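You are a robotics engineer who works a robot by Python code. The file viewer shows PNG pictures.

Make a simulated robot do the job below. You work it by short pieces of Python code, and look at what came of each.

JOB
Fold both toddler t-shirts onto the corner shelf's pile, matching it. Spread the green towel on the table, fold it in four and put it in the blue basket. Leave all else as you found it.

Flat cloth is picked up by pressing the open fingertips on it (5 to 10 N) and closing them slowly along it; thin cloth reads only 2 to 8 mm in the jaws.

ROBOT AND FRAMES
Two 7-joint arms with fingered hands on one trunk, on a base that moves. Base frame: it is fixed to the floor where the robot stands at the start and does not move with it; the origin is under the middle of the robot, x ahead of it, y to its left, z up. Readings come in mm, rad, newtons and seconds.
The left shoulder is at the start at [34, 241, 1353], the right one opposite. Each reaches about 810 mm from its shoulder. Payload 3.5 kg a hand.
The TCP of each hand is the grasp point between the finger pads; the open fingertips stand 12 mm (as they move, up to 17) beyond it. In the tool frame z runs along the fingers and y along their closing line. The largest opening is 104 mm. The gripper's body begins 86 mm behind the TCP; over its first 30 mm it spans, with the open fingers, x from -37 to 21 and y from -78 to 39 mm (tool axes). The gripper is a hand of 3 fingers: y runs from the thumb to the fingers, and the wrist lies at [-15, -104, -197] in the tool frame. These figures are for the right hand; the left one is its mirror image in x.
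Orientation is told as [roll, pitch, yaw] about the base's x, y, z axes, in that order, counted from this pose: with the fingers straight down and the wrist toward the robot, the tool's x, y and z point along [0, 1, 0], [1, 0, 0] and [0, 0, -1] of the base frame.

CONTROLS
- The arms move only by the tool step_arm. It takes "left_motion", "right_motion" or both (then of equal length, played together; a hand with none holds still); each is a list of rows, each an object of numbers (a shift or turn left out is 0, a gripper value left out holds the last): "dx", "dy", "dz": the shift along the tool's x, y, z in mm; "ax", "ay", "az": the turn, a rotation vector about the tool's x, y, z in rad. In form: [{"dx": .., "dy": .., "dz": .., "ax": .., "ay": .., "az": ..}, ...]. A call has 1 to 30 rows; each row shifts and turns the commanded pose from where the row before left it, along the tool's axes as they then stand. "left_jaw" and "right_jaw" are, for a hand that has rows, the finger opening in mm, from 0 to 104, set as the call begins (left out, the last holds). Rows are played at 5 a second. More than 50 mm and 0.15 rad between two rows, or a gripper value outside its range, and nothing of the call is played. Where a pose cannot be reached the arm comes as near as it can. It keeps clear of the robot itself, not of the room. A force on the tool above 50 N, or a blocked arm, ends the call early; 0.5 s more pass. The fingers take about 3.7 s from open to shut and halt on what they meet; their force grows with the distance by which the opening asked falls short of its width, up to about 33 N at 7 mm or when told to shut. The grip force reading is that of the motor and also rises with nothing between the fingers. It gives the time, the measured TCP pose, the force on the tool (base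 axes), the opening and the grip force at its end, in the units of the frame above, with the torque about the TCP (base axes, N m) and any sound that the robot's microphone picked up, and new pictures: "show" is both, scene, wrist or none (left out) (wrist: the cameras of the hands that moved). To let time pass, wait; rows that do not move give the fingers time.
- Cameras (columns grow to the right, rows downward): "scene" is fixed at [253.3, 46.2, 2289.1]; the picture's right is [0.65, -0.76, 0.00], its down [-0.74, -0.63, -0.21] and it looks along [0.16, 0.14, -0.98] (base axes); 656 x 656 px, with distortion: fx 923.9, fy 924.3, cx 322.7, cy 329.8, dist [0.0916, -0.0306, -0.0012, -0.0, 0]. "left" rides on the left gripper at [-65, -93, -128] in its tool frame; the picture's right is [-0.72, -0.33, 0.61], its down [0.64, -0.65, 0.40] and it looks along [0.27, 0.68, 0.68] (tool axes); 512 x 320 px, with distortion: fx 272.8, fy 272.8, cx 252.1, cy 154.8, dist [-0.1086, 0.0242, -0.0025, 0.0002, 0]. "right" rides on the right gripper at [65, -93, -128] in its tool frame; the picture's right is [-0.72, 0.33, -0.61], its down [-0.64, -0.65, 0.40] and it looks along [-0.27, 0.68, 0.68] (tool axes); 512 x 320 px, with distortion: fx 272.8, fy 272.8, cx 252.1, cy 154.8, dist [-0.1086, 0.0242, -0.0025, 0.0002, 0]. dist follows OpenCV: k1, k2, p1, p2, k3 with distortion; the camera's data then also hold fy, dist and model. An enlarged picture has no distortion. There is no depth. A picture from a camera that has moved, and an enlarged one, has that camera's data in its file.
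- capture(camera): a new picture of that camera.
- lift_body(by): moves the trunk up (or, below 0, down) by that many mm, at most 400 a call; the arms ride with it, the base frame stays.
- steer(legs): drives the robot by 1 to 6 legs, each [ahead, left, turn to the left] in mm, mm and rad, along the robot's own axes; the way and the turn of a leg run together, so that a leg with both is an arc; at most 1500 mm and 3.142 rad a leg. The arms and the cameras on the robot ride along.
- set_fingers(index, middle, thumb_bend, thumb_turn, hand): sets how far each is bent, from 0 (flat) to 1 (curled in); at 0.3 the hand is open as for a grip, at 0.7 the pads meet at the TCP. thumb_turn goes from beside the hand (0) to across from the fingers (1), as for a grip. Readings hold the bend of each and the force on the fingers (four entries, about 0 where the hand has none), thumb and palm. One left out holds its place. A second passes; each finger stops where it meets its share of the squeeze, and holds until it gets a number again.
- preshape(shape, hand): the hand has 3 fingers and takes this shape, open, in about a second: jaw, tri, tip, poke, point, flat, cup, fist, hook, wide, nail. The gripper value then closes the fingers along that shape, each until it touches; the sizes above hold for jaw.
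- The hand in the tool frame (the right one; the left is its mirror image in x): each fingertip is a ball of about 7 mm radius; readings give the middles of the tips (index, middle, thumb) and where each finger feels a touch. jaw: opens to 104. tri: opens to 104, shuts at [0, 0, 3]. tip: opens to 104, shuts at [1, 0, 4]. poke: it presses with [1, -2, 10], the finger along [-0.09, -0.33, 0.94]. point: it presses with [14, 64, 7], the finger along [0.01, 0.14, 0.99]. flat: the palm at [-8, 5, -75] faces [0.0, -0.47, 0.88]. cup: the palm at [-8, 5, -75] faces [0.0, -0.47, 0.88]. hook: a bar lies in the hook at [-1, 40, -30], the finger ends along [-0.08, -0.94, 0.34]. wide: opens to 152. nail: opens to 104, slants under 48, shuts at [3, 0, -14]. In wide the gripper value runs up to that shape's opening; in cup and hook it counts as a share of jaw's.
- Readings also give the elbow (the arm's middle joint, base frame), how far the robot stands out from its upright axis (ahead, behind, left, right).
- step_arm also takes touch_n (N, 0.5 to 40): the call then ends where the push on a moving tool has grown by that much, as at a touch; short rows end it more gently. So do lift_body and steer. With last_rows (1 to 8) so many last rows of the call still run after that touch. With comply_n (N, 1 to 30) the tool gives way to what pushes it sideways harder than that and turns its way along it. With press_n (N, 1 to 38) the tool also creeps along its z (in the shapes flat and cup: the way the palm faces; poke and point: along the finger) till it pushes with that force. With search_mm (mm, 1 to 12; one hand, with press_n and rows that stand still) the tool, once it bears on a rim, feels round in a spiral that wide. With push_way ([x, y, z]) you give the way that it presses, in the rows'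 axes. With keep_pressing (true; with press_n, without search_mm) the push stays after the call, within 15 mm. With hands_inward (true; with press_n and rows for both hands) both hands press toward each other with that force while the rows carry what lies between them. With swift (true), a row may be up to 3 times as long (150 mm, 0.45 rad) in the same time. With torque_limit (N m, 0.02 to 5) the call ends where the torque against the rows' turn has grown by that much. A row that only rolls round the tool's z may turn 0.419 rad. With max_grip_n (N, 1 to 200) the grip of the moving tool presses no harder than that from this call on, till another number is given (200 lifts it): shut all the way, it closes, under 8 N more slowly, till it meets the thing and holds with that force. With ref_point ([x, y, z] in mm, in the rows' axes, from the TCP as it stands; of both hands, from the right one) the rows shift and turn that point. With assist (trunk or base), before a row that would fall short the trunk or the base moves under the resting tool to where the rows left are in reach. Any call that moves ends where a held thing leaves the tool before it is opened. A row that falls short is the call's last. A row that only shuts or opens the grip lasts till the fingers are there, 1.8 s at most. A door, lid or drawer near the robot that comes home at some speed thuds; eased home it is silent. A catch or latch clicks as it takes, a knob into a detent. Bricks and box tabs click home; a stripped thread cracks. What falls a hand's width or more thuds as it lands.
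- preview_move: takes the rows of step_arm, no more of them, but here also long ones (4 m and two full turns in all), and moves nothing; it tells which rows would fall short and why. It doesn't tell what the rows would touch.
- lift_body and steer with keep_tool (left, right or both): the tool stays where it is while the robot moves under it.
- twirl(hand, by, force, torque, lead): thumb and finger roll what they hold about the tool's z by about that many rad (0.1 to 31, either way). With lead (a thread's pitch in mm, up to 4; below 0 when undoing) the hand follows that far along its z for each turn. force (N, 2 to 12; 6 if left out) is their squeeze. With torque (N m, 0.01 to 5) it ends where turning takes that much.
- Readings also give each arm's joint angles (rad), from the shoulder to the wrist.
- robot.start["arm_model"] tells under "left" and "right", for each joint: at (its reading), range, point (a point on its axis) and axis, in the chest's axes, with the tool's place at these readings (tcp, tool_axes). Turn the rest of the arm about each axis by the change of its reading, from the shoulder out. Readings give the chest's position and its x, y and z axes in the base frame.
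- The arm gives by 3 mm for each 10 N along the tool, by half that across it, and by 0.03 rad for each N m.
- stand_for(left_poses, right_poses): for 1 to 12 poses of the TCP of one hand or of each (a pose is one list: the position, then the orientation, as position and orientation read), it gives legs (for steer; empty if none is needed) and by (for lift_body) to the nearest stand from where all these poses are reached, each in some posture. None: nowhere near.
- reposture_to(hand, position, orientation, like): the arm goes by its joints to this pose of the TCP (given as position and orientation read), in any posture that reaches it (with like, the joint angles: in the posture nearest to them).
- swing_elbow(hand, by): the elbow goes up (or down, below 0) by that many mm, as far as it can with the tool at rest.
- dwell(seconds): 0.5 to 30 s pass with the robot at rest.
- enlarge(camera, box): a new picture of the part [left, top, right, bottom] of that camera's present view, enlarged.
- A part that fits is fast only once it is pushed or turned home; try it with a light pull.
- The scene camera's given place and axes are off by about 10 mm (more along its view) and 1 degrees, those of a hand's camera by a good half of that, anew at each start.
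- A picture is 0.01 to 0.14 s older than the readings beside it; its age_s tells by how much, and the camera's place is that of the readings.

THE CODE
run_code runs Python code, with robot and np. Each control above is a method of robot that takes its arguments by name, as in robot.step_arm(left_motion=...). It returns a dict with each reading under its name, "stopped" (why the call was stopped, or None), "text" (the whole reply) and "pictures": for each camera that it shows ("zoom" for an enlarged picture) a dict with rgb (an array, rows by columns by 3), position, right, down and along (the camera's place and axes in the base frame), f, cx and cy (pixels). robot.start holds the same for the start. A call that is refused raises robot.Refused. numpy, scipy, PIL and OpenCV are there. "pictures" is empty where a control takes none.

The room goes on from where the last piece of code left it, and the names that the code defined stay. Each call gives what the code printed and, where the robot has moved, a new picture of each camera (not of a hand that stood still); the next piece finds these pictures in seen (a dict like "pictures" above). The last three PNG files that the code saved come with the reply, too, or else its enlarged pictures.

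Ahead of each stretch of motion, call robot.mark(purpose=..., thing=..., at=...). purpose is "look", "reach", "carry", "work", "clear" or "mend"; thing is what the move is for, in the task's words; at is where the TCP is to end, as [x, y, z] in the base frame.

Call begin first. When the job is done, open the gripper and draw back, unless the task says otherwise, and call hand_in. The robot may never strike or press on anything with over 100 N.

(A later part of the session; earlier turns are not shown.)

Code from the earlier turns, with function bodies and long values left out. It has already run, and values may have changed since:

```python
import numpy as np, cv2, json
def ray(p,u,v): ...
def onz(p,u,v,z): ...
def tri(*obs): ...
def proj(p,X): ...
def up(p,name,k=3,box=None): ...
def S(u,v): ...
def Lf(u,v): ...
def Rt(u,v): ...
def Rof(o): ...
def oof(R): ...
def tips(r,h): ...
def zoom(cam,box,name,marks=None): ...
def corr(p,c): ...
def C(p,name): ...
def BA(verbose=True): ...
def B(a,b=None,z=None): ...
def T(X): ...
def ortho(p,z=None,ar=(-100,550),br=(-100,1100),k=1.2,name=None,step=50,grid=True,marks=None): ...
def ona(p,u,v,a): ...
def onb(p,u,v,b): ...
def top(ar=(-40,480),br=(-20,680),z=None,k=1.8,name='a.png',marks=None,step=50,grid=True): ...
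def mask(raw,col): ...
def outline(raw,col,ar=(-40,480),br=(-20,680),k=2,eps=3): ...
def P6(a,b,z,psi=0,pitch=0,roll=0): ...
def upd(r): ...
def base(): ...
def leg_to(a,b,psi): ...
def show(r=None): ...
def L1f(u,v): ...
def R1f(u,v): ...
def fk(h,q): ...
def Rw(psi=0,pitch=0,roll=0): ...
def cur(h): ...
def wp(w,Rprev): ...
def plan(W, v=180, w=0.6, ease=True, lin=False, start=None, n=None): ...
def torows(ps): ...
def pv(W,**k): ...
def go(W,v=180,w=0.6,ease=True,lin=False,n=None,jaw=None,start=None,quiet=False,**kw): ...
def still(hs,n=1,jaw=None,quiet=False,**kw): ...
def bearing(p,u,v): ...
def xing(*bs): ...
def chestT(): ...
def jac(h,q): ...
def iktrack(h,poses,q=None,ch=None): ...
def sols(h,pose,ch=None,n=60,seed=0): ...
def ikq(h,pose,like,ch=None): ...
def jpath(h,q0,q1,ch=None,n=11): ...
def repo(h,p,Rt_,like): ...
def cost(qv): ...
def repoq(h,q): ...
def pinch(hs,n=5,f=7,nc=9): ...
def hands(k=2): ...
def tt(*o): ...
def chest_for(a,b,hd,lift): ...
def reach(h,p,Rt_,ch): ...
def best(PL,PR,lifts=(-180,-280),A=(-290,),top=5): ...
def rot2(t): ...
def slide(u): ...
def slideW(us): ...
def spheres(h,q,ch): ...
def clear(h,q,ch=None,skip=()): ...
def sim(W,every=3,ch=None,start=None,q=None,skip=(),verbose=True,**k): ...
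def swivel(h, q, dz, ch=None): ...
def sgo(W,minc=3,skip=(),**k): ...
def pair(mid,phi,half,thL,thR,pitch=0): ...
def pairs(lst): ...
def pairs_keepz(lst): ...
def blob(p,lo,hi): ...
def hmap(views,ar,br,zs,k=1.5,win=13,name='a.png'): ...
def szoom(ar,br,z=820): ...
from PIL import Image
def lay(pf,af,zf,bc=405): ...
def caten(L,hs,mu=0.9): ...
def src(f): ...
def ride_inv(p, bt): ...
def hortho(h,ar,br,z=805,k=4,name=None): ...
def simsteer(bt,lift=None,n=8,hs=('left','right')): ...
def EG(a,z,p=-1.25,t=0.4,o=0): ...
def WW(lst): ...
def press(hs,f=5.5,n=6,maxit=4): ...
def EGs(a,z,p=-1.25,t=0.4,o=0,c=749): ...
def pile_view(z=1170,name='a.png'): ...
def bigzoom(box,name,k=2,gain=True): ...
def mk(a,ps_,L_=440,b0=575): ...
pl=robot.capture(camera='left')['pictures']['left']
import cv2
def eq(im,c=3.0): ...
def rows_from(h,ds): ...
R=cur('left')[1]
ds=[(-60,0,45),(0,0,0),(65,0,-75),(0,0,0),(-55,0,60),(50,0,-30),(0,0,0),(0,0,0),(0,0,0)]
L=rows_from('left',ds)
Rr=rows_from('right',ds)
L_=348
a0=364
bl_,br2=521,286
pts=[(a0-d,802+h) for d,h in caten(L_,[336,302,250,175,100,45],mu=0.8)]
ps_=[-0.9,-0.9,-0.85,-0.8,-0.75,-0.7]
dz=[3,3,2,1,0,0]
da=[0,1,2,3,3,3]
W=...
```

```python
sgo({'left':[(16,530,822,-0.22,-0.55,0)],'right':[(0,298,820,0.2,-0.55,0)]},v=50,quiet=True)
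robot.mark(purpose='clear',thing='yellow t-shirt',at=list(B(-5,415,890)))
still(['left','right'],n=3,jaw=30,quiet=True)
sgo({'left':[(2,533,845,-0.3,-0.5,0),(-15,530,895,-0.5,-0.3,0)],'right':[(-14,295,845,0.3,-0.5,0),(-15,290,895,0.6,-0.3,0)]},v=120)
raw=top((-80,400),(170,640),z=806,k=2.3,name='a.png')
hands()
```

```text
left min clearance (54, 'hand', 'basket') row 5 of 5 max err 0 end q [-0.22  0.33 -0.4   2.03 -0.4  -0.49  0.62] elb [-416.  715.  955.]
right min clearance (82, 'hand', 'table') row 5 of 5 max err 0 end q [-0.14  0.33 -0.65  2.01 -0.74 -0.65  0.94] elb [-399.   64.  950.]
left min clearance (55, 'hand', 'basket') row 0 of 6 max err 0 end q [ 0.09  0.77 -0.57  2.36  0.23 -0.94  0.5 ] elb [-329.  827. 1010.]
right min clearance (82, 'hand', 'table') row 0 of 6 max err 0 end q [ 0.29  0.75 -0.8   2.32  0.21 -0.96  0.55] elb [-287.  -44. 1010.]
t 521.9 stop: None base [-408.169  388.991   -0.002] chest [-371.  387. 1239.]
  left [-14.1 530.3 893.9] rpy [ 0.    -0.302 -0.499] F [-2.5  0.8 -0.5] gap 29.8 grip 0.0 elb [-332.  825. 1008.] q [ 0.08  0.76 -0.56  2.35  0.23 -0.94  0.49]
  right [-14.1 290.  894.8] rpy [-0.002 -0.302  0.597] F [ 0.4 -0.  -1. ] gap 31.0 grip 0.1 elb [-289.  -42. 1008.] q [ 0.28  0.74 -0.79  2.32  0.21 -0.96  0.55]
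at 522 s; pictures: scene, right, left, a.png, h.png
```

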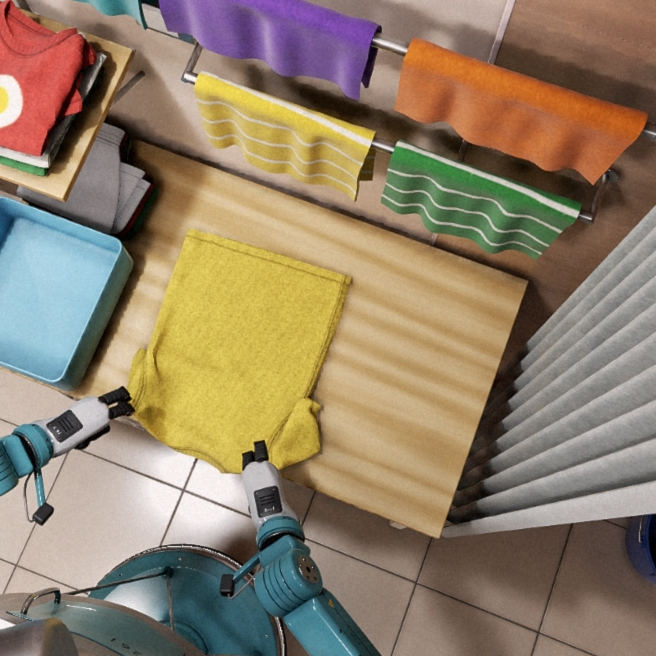

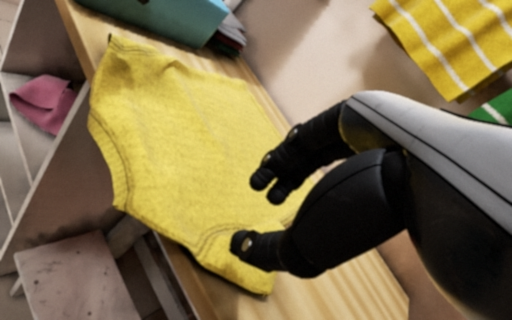

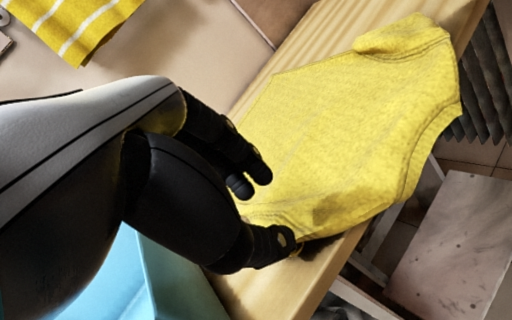

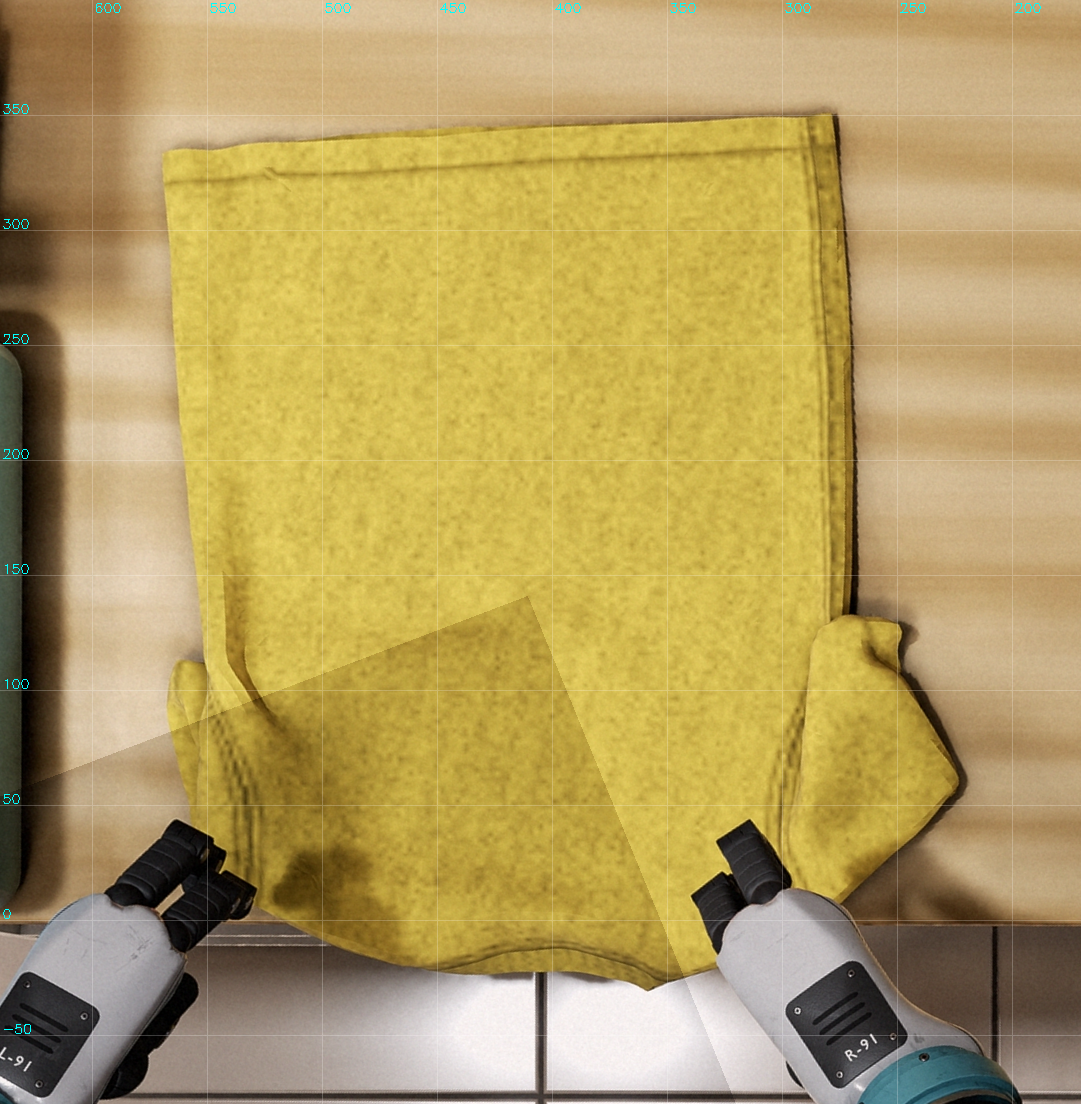

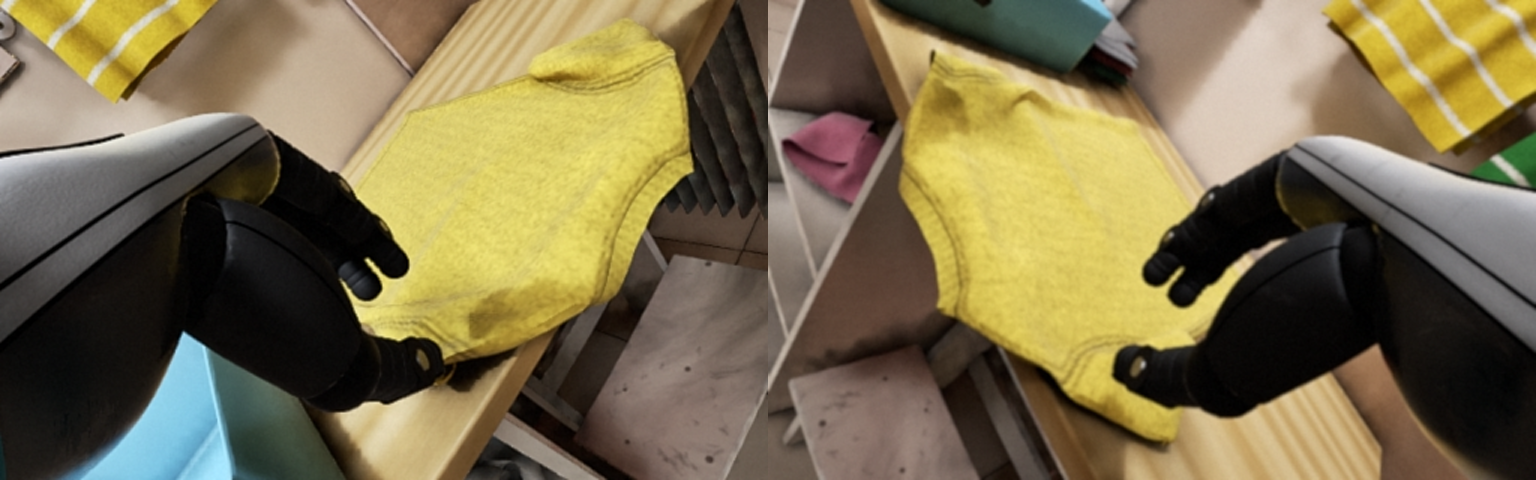

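```python
robot.mark(purpose='reach',thing='yellow t-shirt (left armhole and hem corner)',at=list(B(310,556,865)))
bt=(-305,440,0.33)
pR=ride_inv((308,556,862,1.25,0,0),bt); print(np.round(pR,2))
W0={'left':[(25,538,895,-0.45,-0.15,0),(62,546,872,-0.3,0,0)],'right':[(90,285,900,0.75,-0.15,0),pR]}
sgo(W0,v=170,right_jaw=26,left_jaw=26,quiet=True)
upd(robot.steer(legs=[leg_to(*bt)],keep_tool='left'));show()
hortho('right',(220,380),(460,640))
hortho('left',(-20,150),(450,620),z=815)
hands()
```

```text
[209.16 298.86 862.     0.92   0.     0.  ]
left min clearance (60, 'thumb', 'basket') row 8 of 8 max err 0 end q [ 0.47  0.56 -0.64  2.01  0.4  -1.33  0.49] elb [-234.  773.  998.]
right min clearance (92, 'fore', 'curtain') row 6 of 8 max err 0 end q [ 1.09  0.27 -0.99  0.95  1.18 -0.95 -0.49] elb [ -94.   88. 1087.]
t 527.5 stop: None base [-301.355  441.14     0.333] chest [-270.  451. 1239.]
  left [ 62.5 546.1 872.9] rpy [ 0.002 -0.003 -0.296] F [-0.1  1.1  0.1] gap 26.2 grip 0.2 elb [-220.  772.  968.] q [ 0.5   0.24 -0.97  2.04  0.2  -1.46  0.47]
  right [307.2 555.6 862.6] rpy [ 0.    -0.002  1.25 ] F [ 0.3  0.3 -1.3] gap 25.4 grip 0.0 elb [  87.  259. 1084.] q [ 1.08  0.27 -0.96  0.96  1.16 -0.96 -0.5 ]
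at 527 s; pictures: scene, right, left, or.png, ol.png, h.png
```

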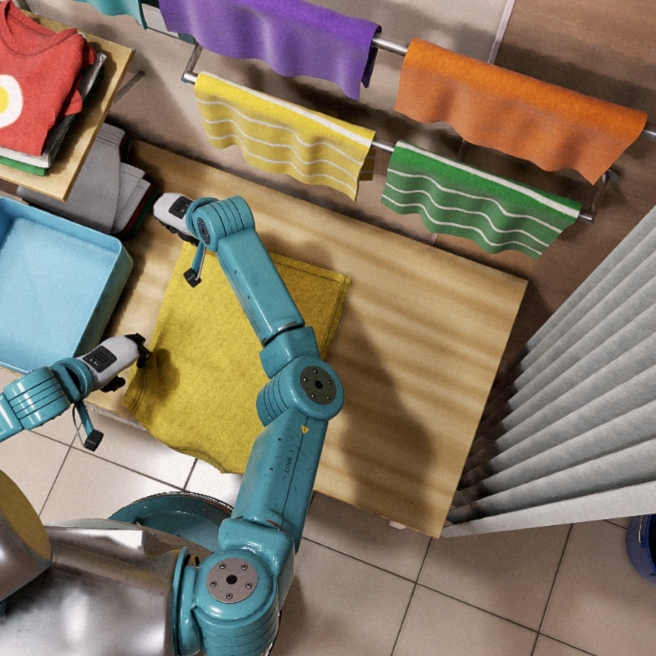

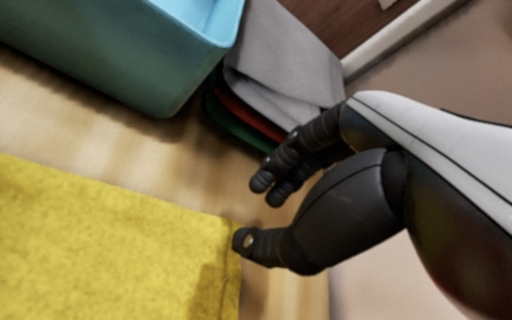

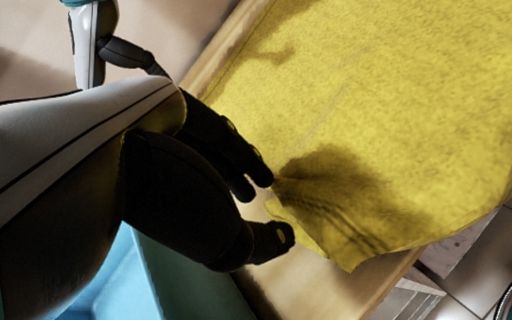

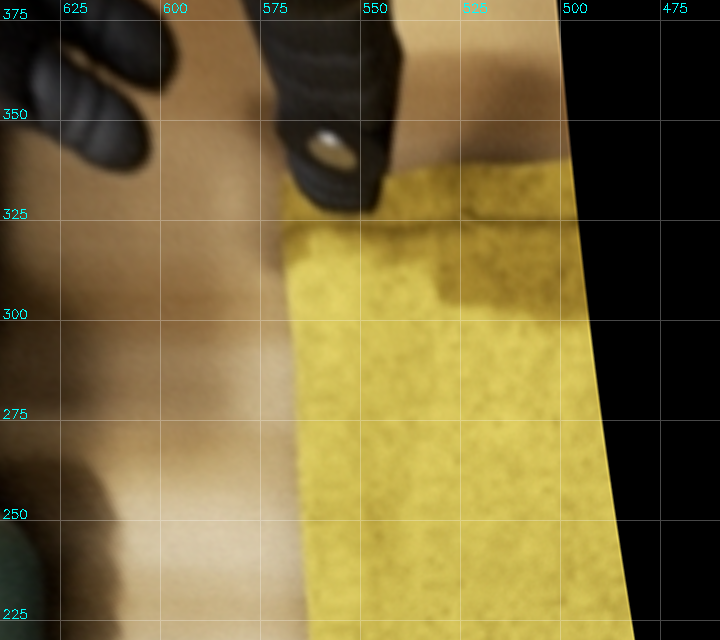

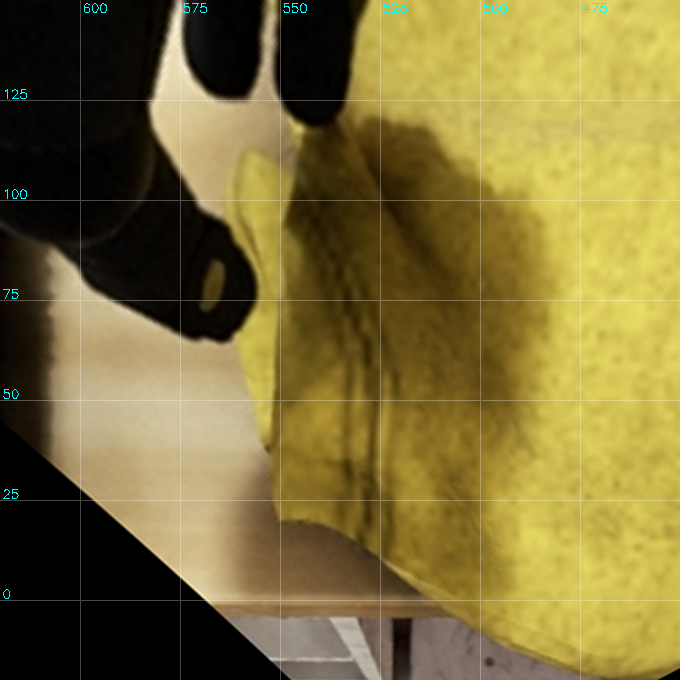

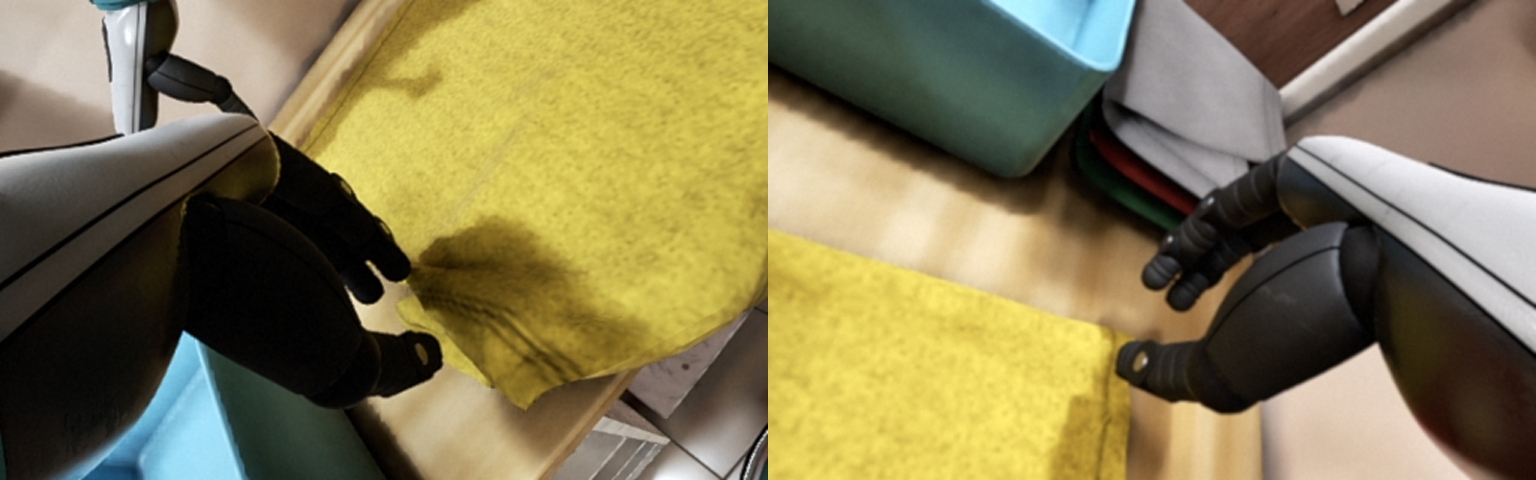

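```python
sgo({'left':[(82,563,850,0.15,0,0),(86,561,820,0.22,0,0)],'right':[(310,556,845,1.25,0,0),(310,556,819,1.25,0,0)]},v=70,quiet=True,left_jaw=22)
hands()
pinch(['left','right'])
robot.mark(purpose='work',thing='yellow t-shirt (fold left side in)',at=list(B(82,390,826)))
sgo({'left':[(86,572,835,0.15,0,0),(86,566,875,0.05,0,0)],'right':[(310,554,820,1.25,-0.03,0),(310,546,833,1.25,-0.1,0)]},v=70)
p=robot.capture(camera='scene')
raw=top((-80,400),(250,640),z=806,k=2,name='a.png')
im=Image.open('h.png').copy(); im.save('h0.png'); hands()
```

```text
left min clearance (32, 'hand', 'basket') row 7 of 7 max err 0 end q [ 0.4   0.09 -0.96  1.82 -0.19 -1.49  0.86] elb [-232.  723.  952.]
right min clearance (21, 'wrist', 'towelY') row 1 of 7 max err 0 end q [ 1.05  0.19 -0.94  0.76  1.2  -0.87 -0.65] elb [  79.  279. 1076.]
pressed [(812.6, 6.5), (812.4, 7.0)]
t 534.8 stop: None base [-301.26   441.108    0.333] chest [-270.  450. 1239.]
  left [ 86.9 561.  810.3] rpy [-0.003 -0.004  0.222] F [0.3 1.7 6.5] gap 0.0 grip 33.0 elb [-236.  721.  951.] q [ 0.38  0.09 -0.95  1.79 -0.21 -1.45  0.86]
  right [311.  556.5 811.4] rpy [-0.002 -0.002  1.25 ] F [ 2.  -2.4  8. ] gap 0.0 grip 33.0 elb [  78.  286. 1075.] q [ 1.05  0.17 -0.93  0.71  1.2  -0.86 -0.7 ]
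left [[-5.8, 3.1, 2.8], [10.3, -7.7, -1.0], [2.5, 11.3, -0.5]]
right [[5.9, -1.6, 2.1], [-10.5, -2.7, 2.7], [0.1, -12.0, 2.2]]
left min clearance (26, 'hand', 'basket') row 2 of 6 max err 0 end q [ 0.47  0.13 -0.91  1.98 -0.02 -1.58  0.68] elb [-216.  741.  962.]
right min clearance (33, 'fing', 'shorts') row 0 of 6 max err 0 end q [ 0.98  0.29 -0.89  0.94  1.22 -0.84 -0.65] elb [  74.  245. 1062.]
t 536.5 stop: None base [-301.26   441.108    0.333] chest [-269.  451. 1239.]
  left [ 85.4 565.7 872. ] rpy [0.002 0.    0.049] F [-1.1  1.3 -0.3] gap 0.0 grip 2.8 elb [-218.  740.  960.] q [ 0.46  0.13 -0.91  1.98 -0.03 -1.58  0.67]
  right [309.1 544.9 828.4] rpy [ 0.    -0.096  1.252] F [ 0.3  0.9 -1.6] gap 0.0 grip 32.8 elb [  74.  245. 1061.] q [ 0.97  0.29 -0.89  0.94  1.22 -0.84 -0.66]
at 537 s; pictures: scene, right, left, a.png, h0.png, h.png
```

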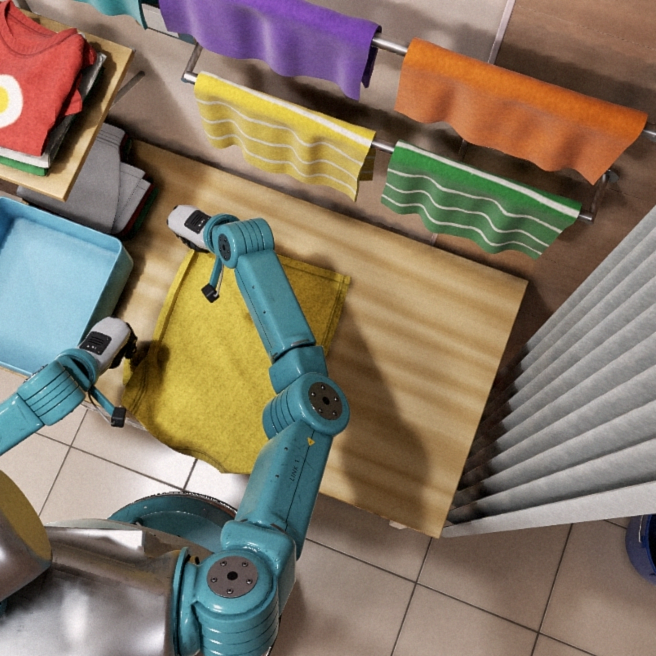

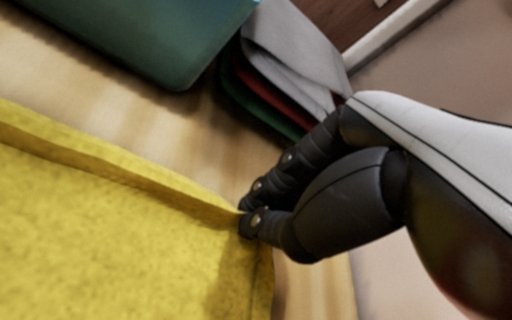

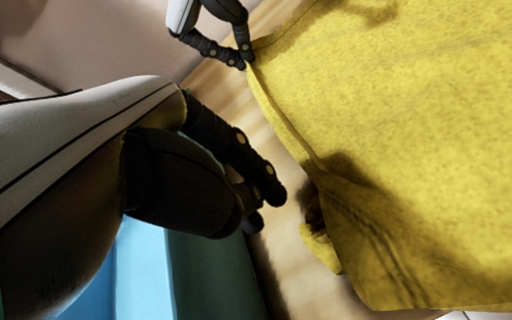

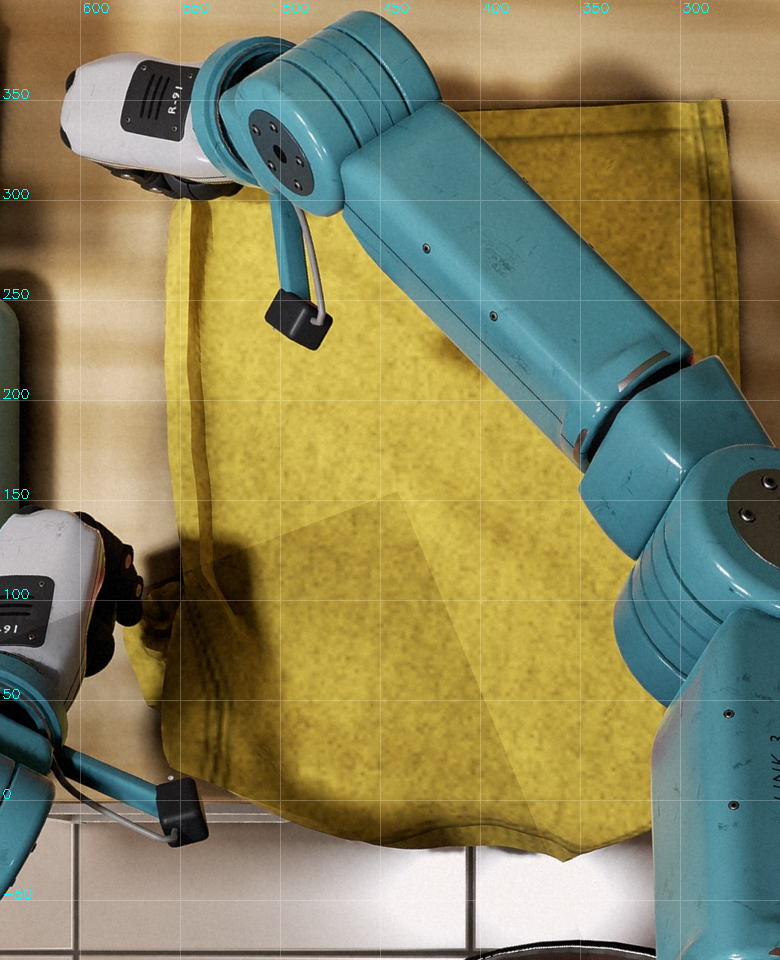

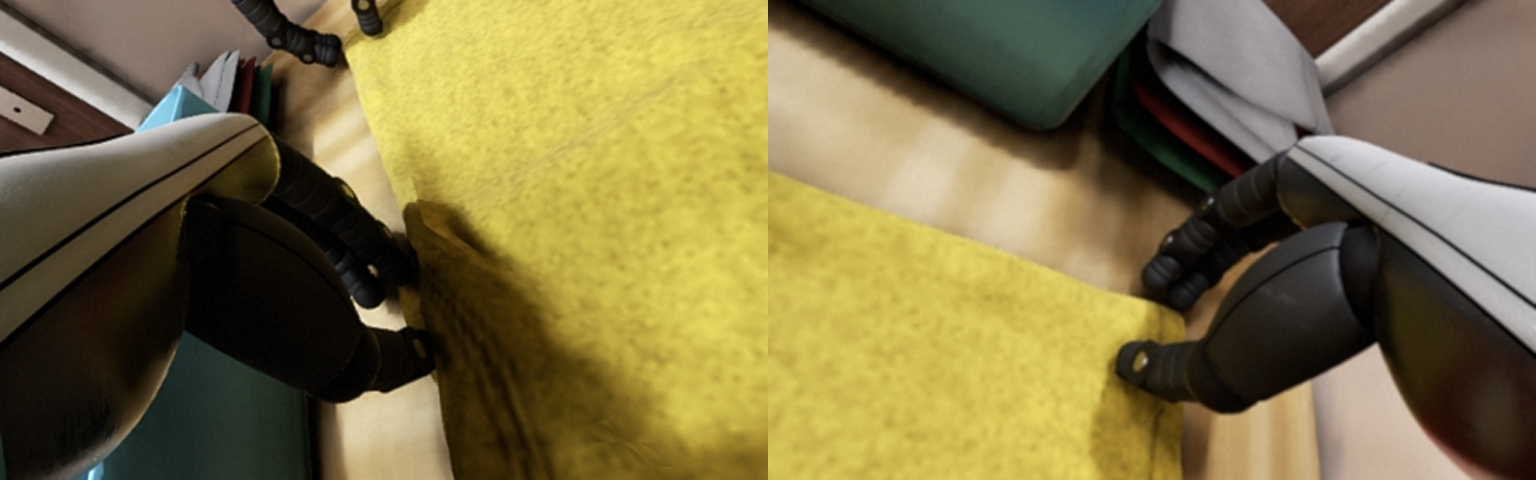

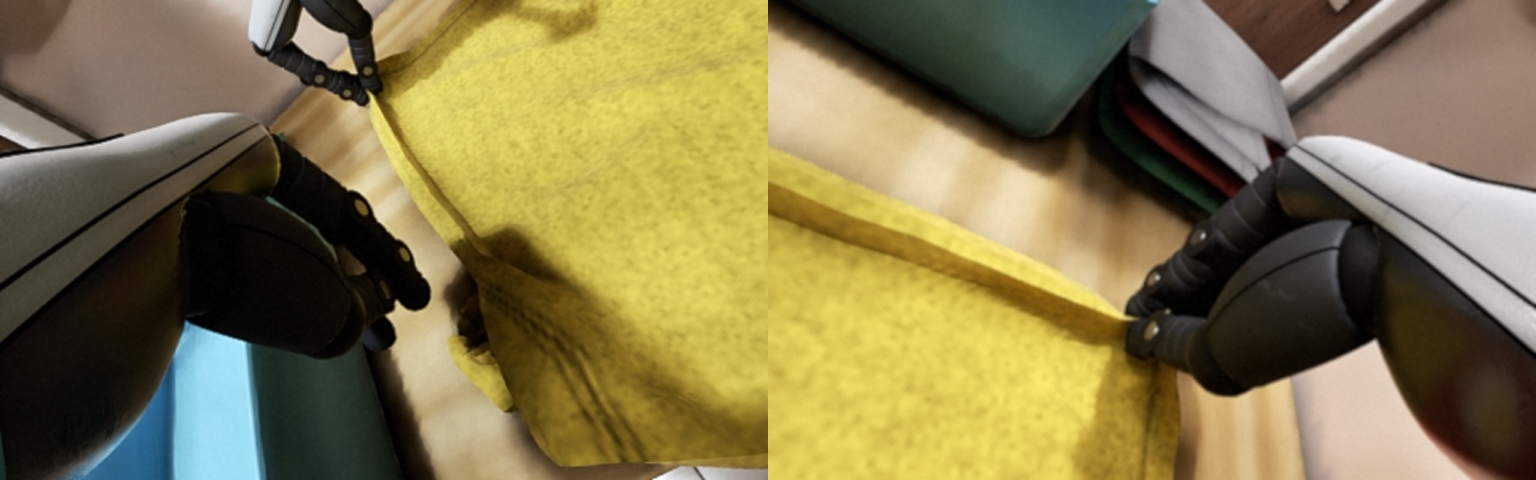

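```python
still(['left'],n=4,jaw=28,quiet=True)
hortho('left',(0,150),(490,630),z=808,k=6)
raw=top((0,150),(490,630),z=808,k=6,name='a.png',step=25)
pl=robot.capture(camera='left')['pictures']['left']
Image.fromarray(eq(pl['rgb'][130:320,220:420])).resize((1000,950),Image.LANCZOS).save('z.png')
```

```text
at 539 s; pictures: scene, left, ol.png, a.png, z.png
```

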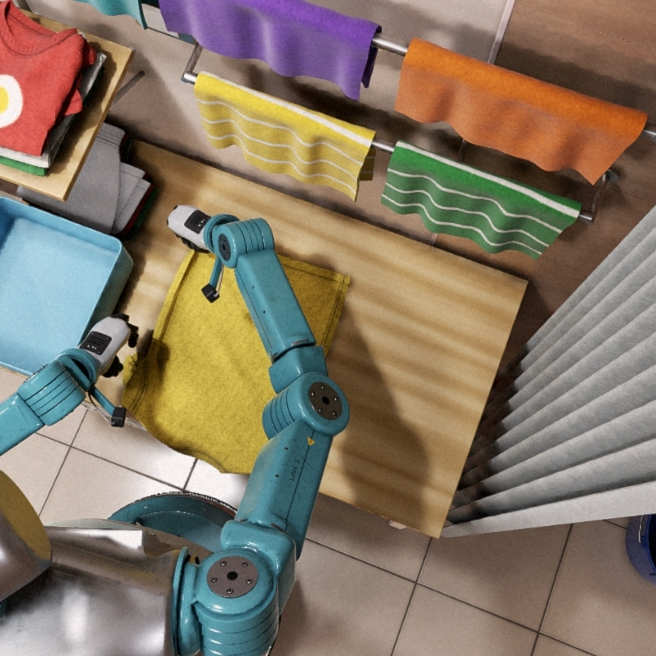

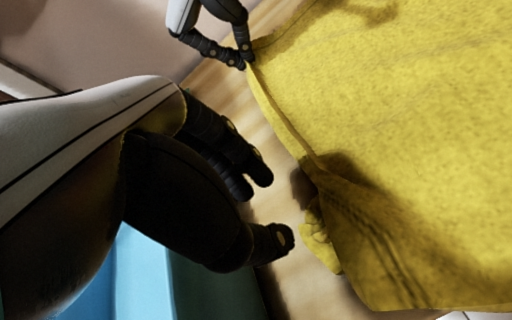

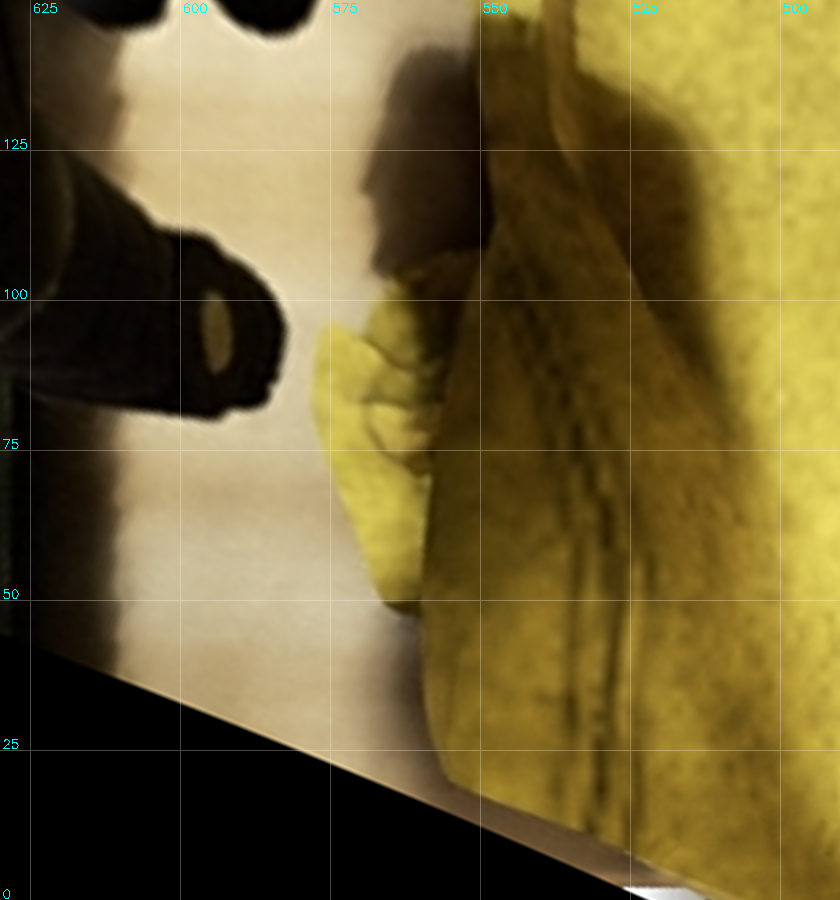

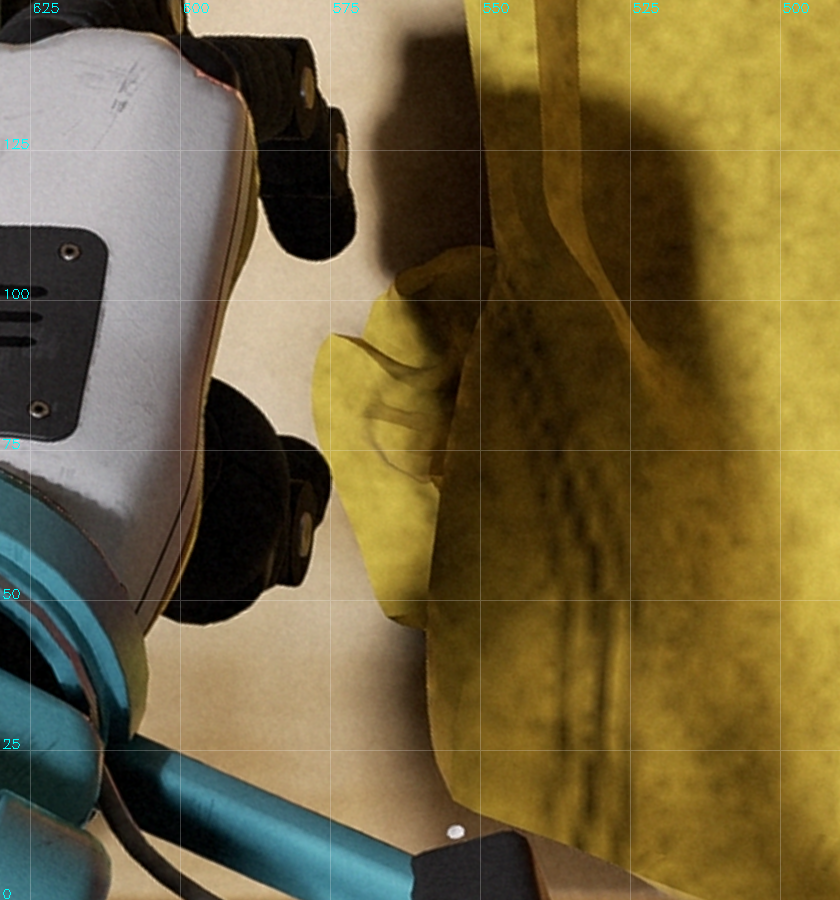

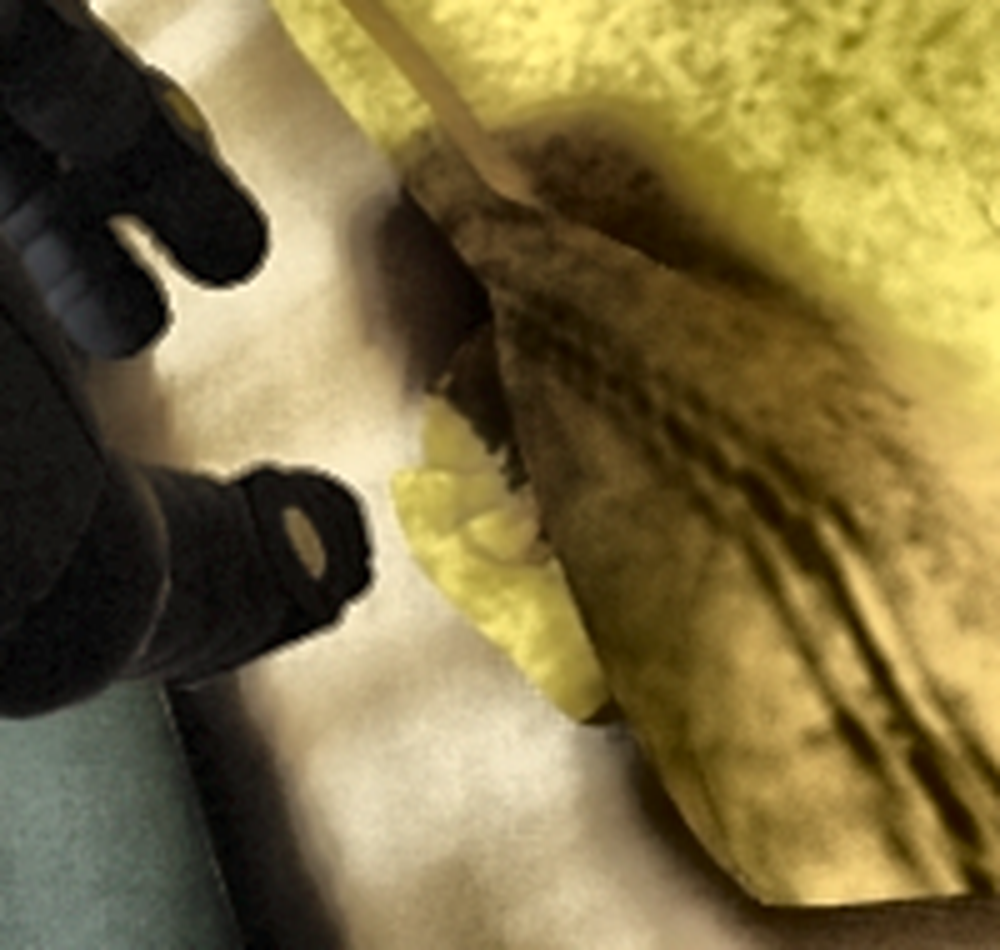

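```python
robot.mark(purpose='mend',thing='yellow t-shirt (pinch left sleeve again)',at=list(B(84,565,813)))
sgo({'left':[(84,565,822,0.1,0,0)]},v=70,quiet=True,left_jaw=34)
pinch(['left'])
robot.mark(purpose='work',thing='yellow t-shirt (fold left side in)',at=list(B(82,390,826)))
sgo({'left':[(84,574,835,0.1,0,0),(84,566,878,0.0,0,0)]},v=70)
raw=top((-80,400),(250,640),z=806,k=2,name='a.png')
hands()
```

```text
left min clearance (28, 'hand', 'basket') row 5 of 5 max err 0 end q [ 0.4   0.14 -0.94  1.86 -0.11 -1.44  0.75] elb [-237.  736.  953.]
pressed [(812.0, 6.9)]
t 545.0 stop: None base [-301.26   441.108    0.333] chest [-270.  451. 1239.]
  left [ 84.1 565.2 811.6] rpy [0.    0.004 0.1  ] F [-2.8  1.5  6.7] gap 0.0 grip 32.8 elb [-239.  734.  951.] q [ 0.38  0.14 -0.94  1.83 -0.12 -1.4   0.74]
  right [309.1 545.1 828.8] rpy [ 0.    -0.094  1.252] F [ 0.5  0.3 -1.4] gap 0.0 grip 33.0 elb [  74.  246. 1061.] q [ 0.98  0.29 -0.89  0.93  1.22 -0.84 -0.66]
left [[-7.3, 3.5, 4.1], [10.8, -1.9, 1.6], [0.8, -9.2, 2.6]]
left min clearance (23, 'hand', 'basket') row 1 of 6 max err 0 end q [ 0.47  0.14 -0.9   2.    0.01 -1.57  0.63] elb [-218.  744.  961.]
t 546.6 stop: None base [-301.26   441.108    0.333] chest [-269.  451. 1239.]
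  left [ 83.8 566.1 875.1] rpy [ 0.    -0.002 -0.003] F [ 0.1  1.1 -1. ] gap 0.0 grip 33.2 elb [-220.  743.  960.] q [ 0.46  0.14 -0.9   1.99  0.   -1.56  0.62]
  right [309.4 545.2 828.6] rpy [ 0.    -0.094  1.252] F [ 0.4  0.4 -1. ] gap 0.0 grip 33.4 elb [  75.  246. 1061.] q [ 0.98  0.29 -0.89  0.93  1.22 -0.84 -0.66]
at 548 s; pictures: scene, left, a.png, h.png
```

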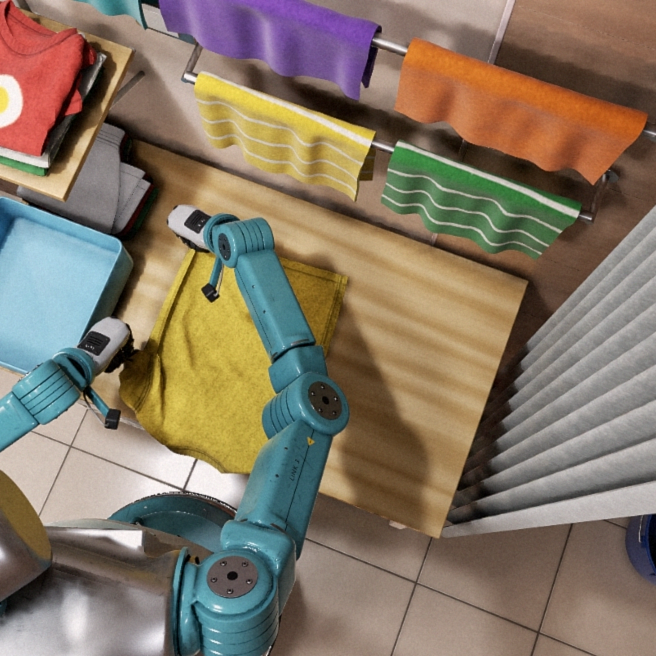

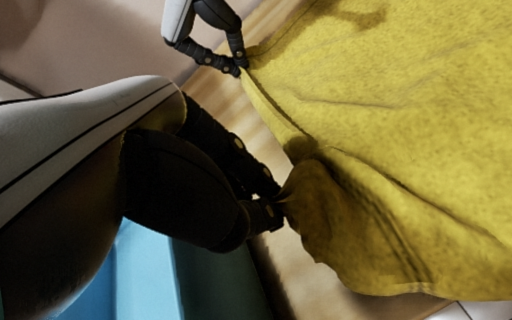

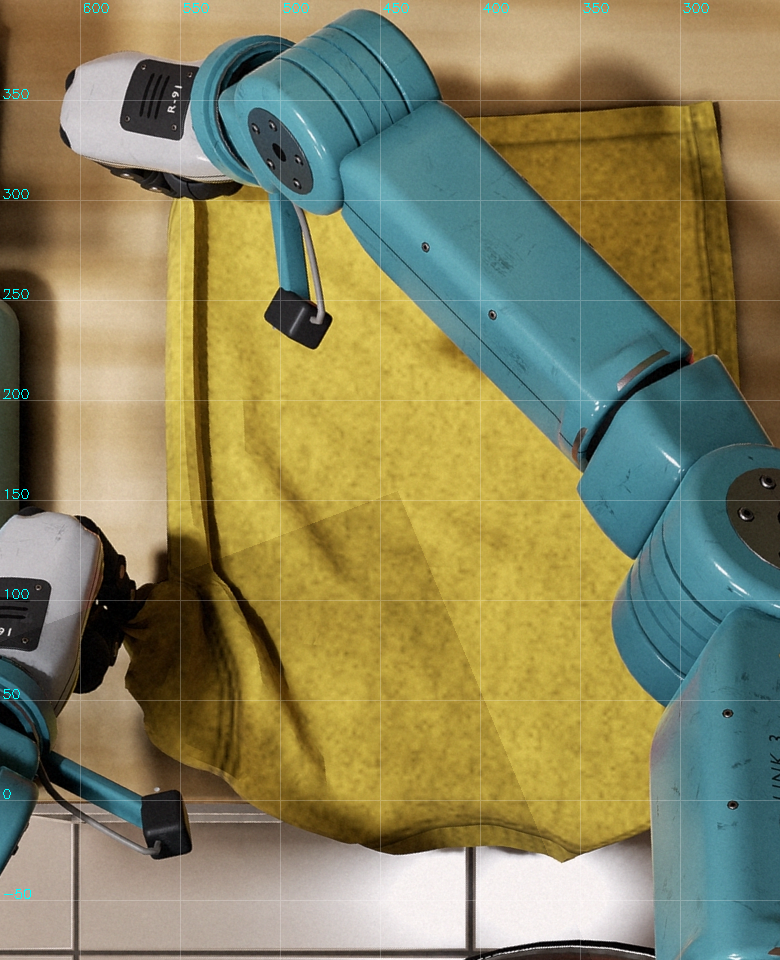

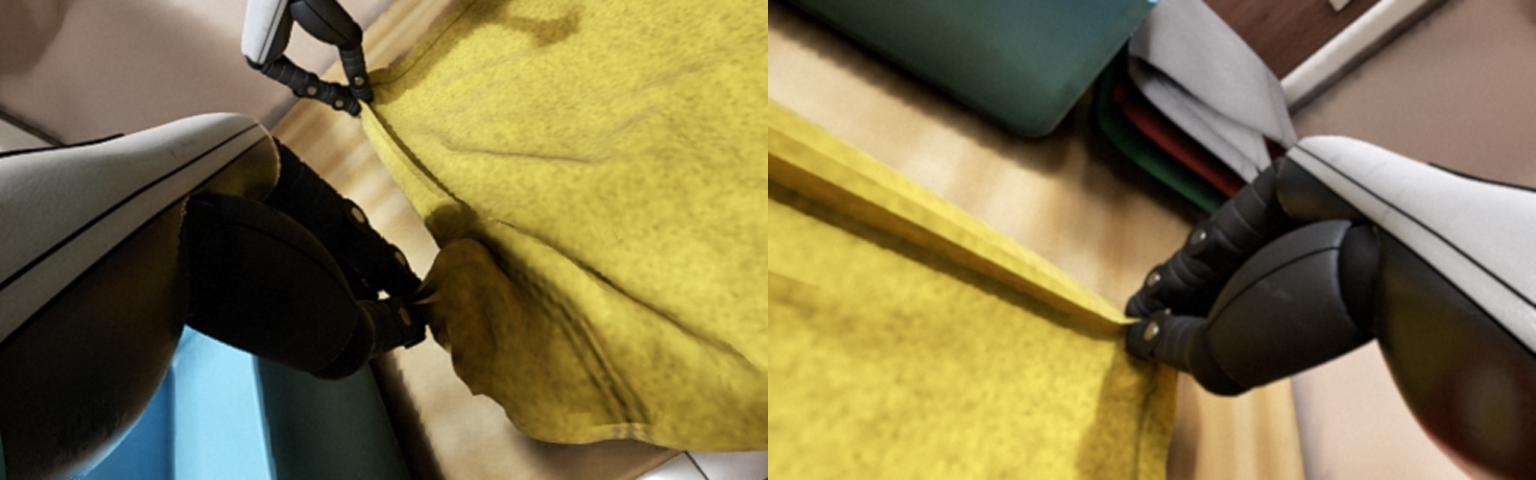

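```python
sgo({'left':[(82,530,892,-0.2,0,0),(78,478,895,-0.5,0,0),(72,428,862,-0.8,0,0)],'right':[(311,536,844,1.25,-0.22,0),(314,512,855,1.25,-0.42,0),(316,486,841,1.25,-0.6,0)]},v=70)
raw=top((-80,400),(250,640),z=810,k=2,name='a.png')
hands()
```

```text
left min clearance (47, 'fing', 'basket') row 0 of 12 max err 0 end q [ 0.62  0.01 -1.09  1.74  0.43 -1.3   0.09] elb [-169.  714.  981.]
right min clearance (38, 'wrist', 'towelY') row 0 of 12 max err 0 end q [ 0.64  0.41 -0.47  1.04  1.82 -0.76 -1.43] elb [  20.  180. 1008.]
t 553.9 stop: None base [-301.26   441.108    0.333] chest [-269.  451. 1239.]
  left [ 73.2 428.2 862.1] rpy [ 0.003 -0.002 -0.796] F [ 2.6  2.  -0.8] gap 0.0 grip 32.9 elb [-171.  712.  980.] q [ 0.61  0.   -1.08  1.74  0.42 -1.3   0.08]
  right [315.2 485.  840.9] rpy [ 0.005 -0.606  1.243] F [-3.3 -0.9 -0.3] gap 0.0 grip 33.2 elb [  18.  180. 1006.] q [ 0.63  0.41 -0.45  1.04  1.82 -0.77 -1.43]
at 554 s; pictures: scene, right, left, a.png, h.png
```

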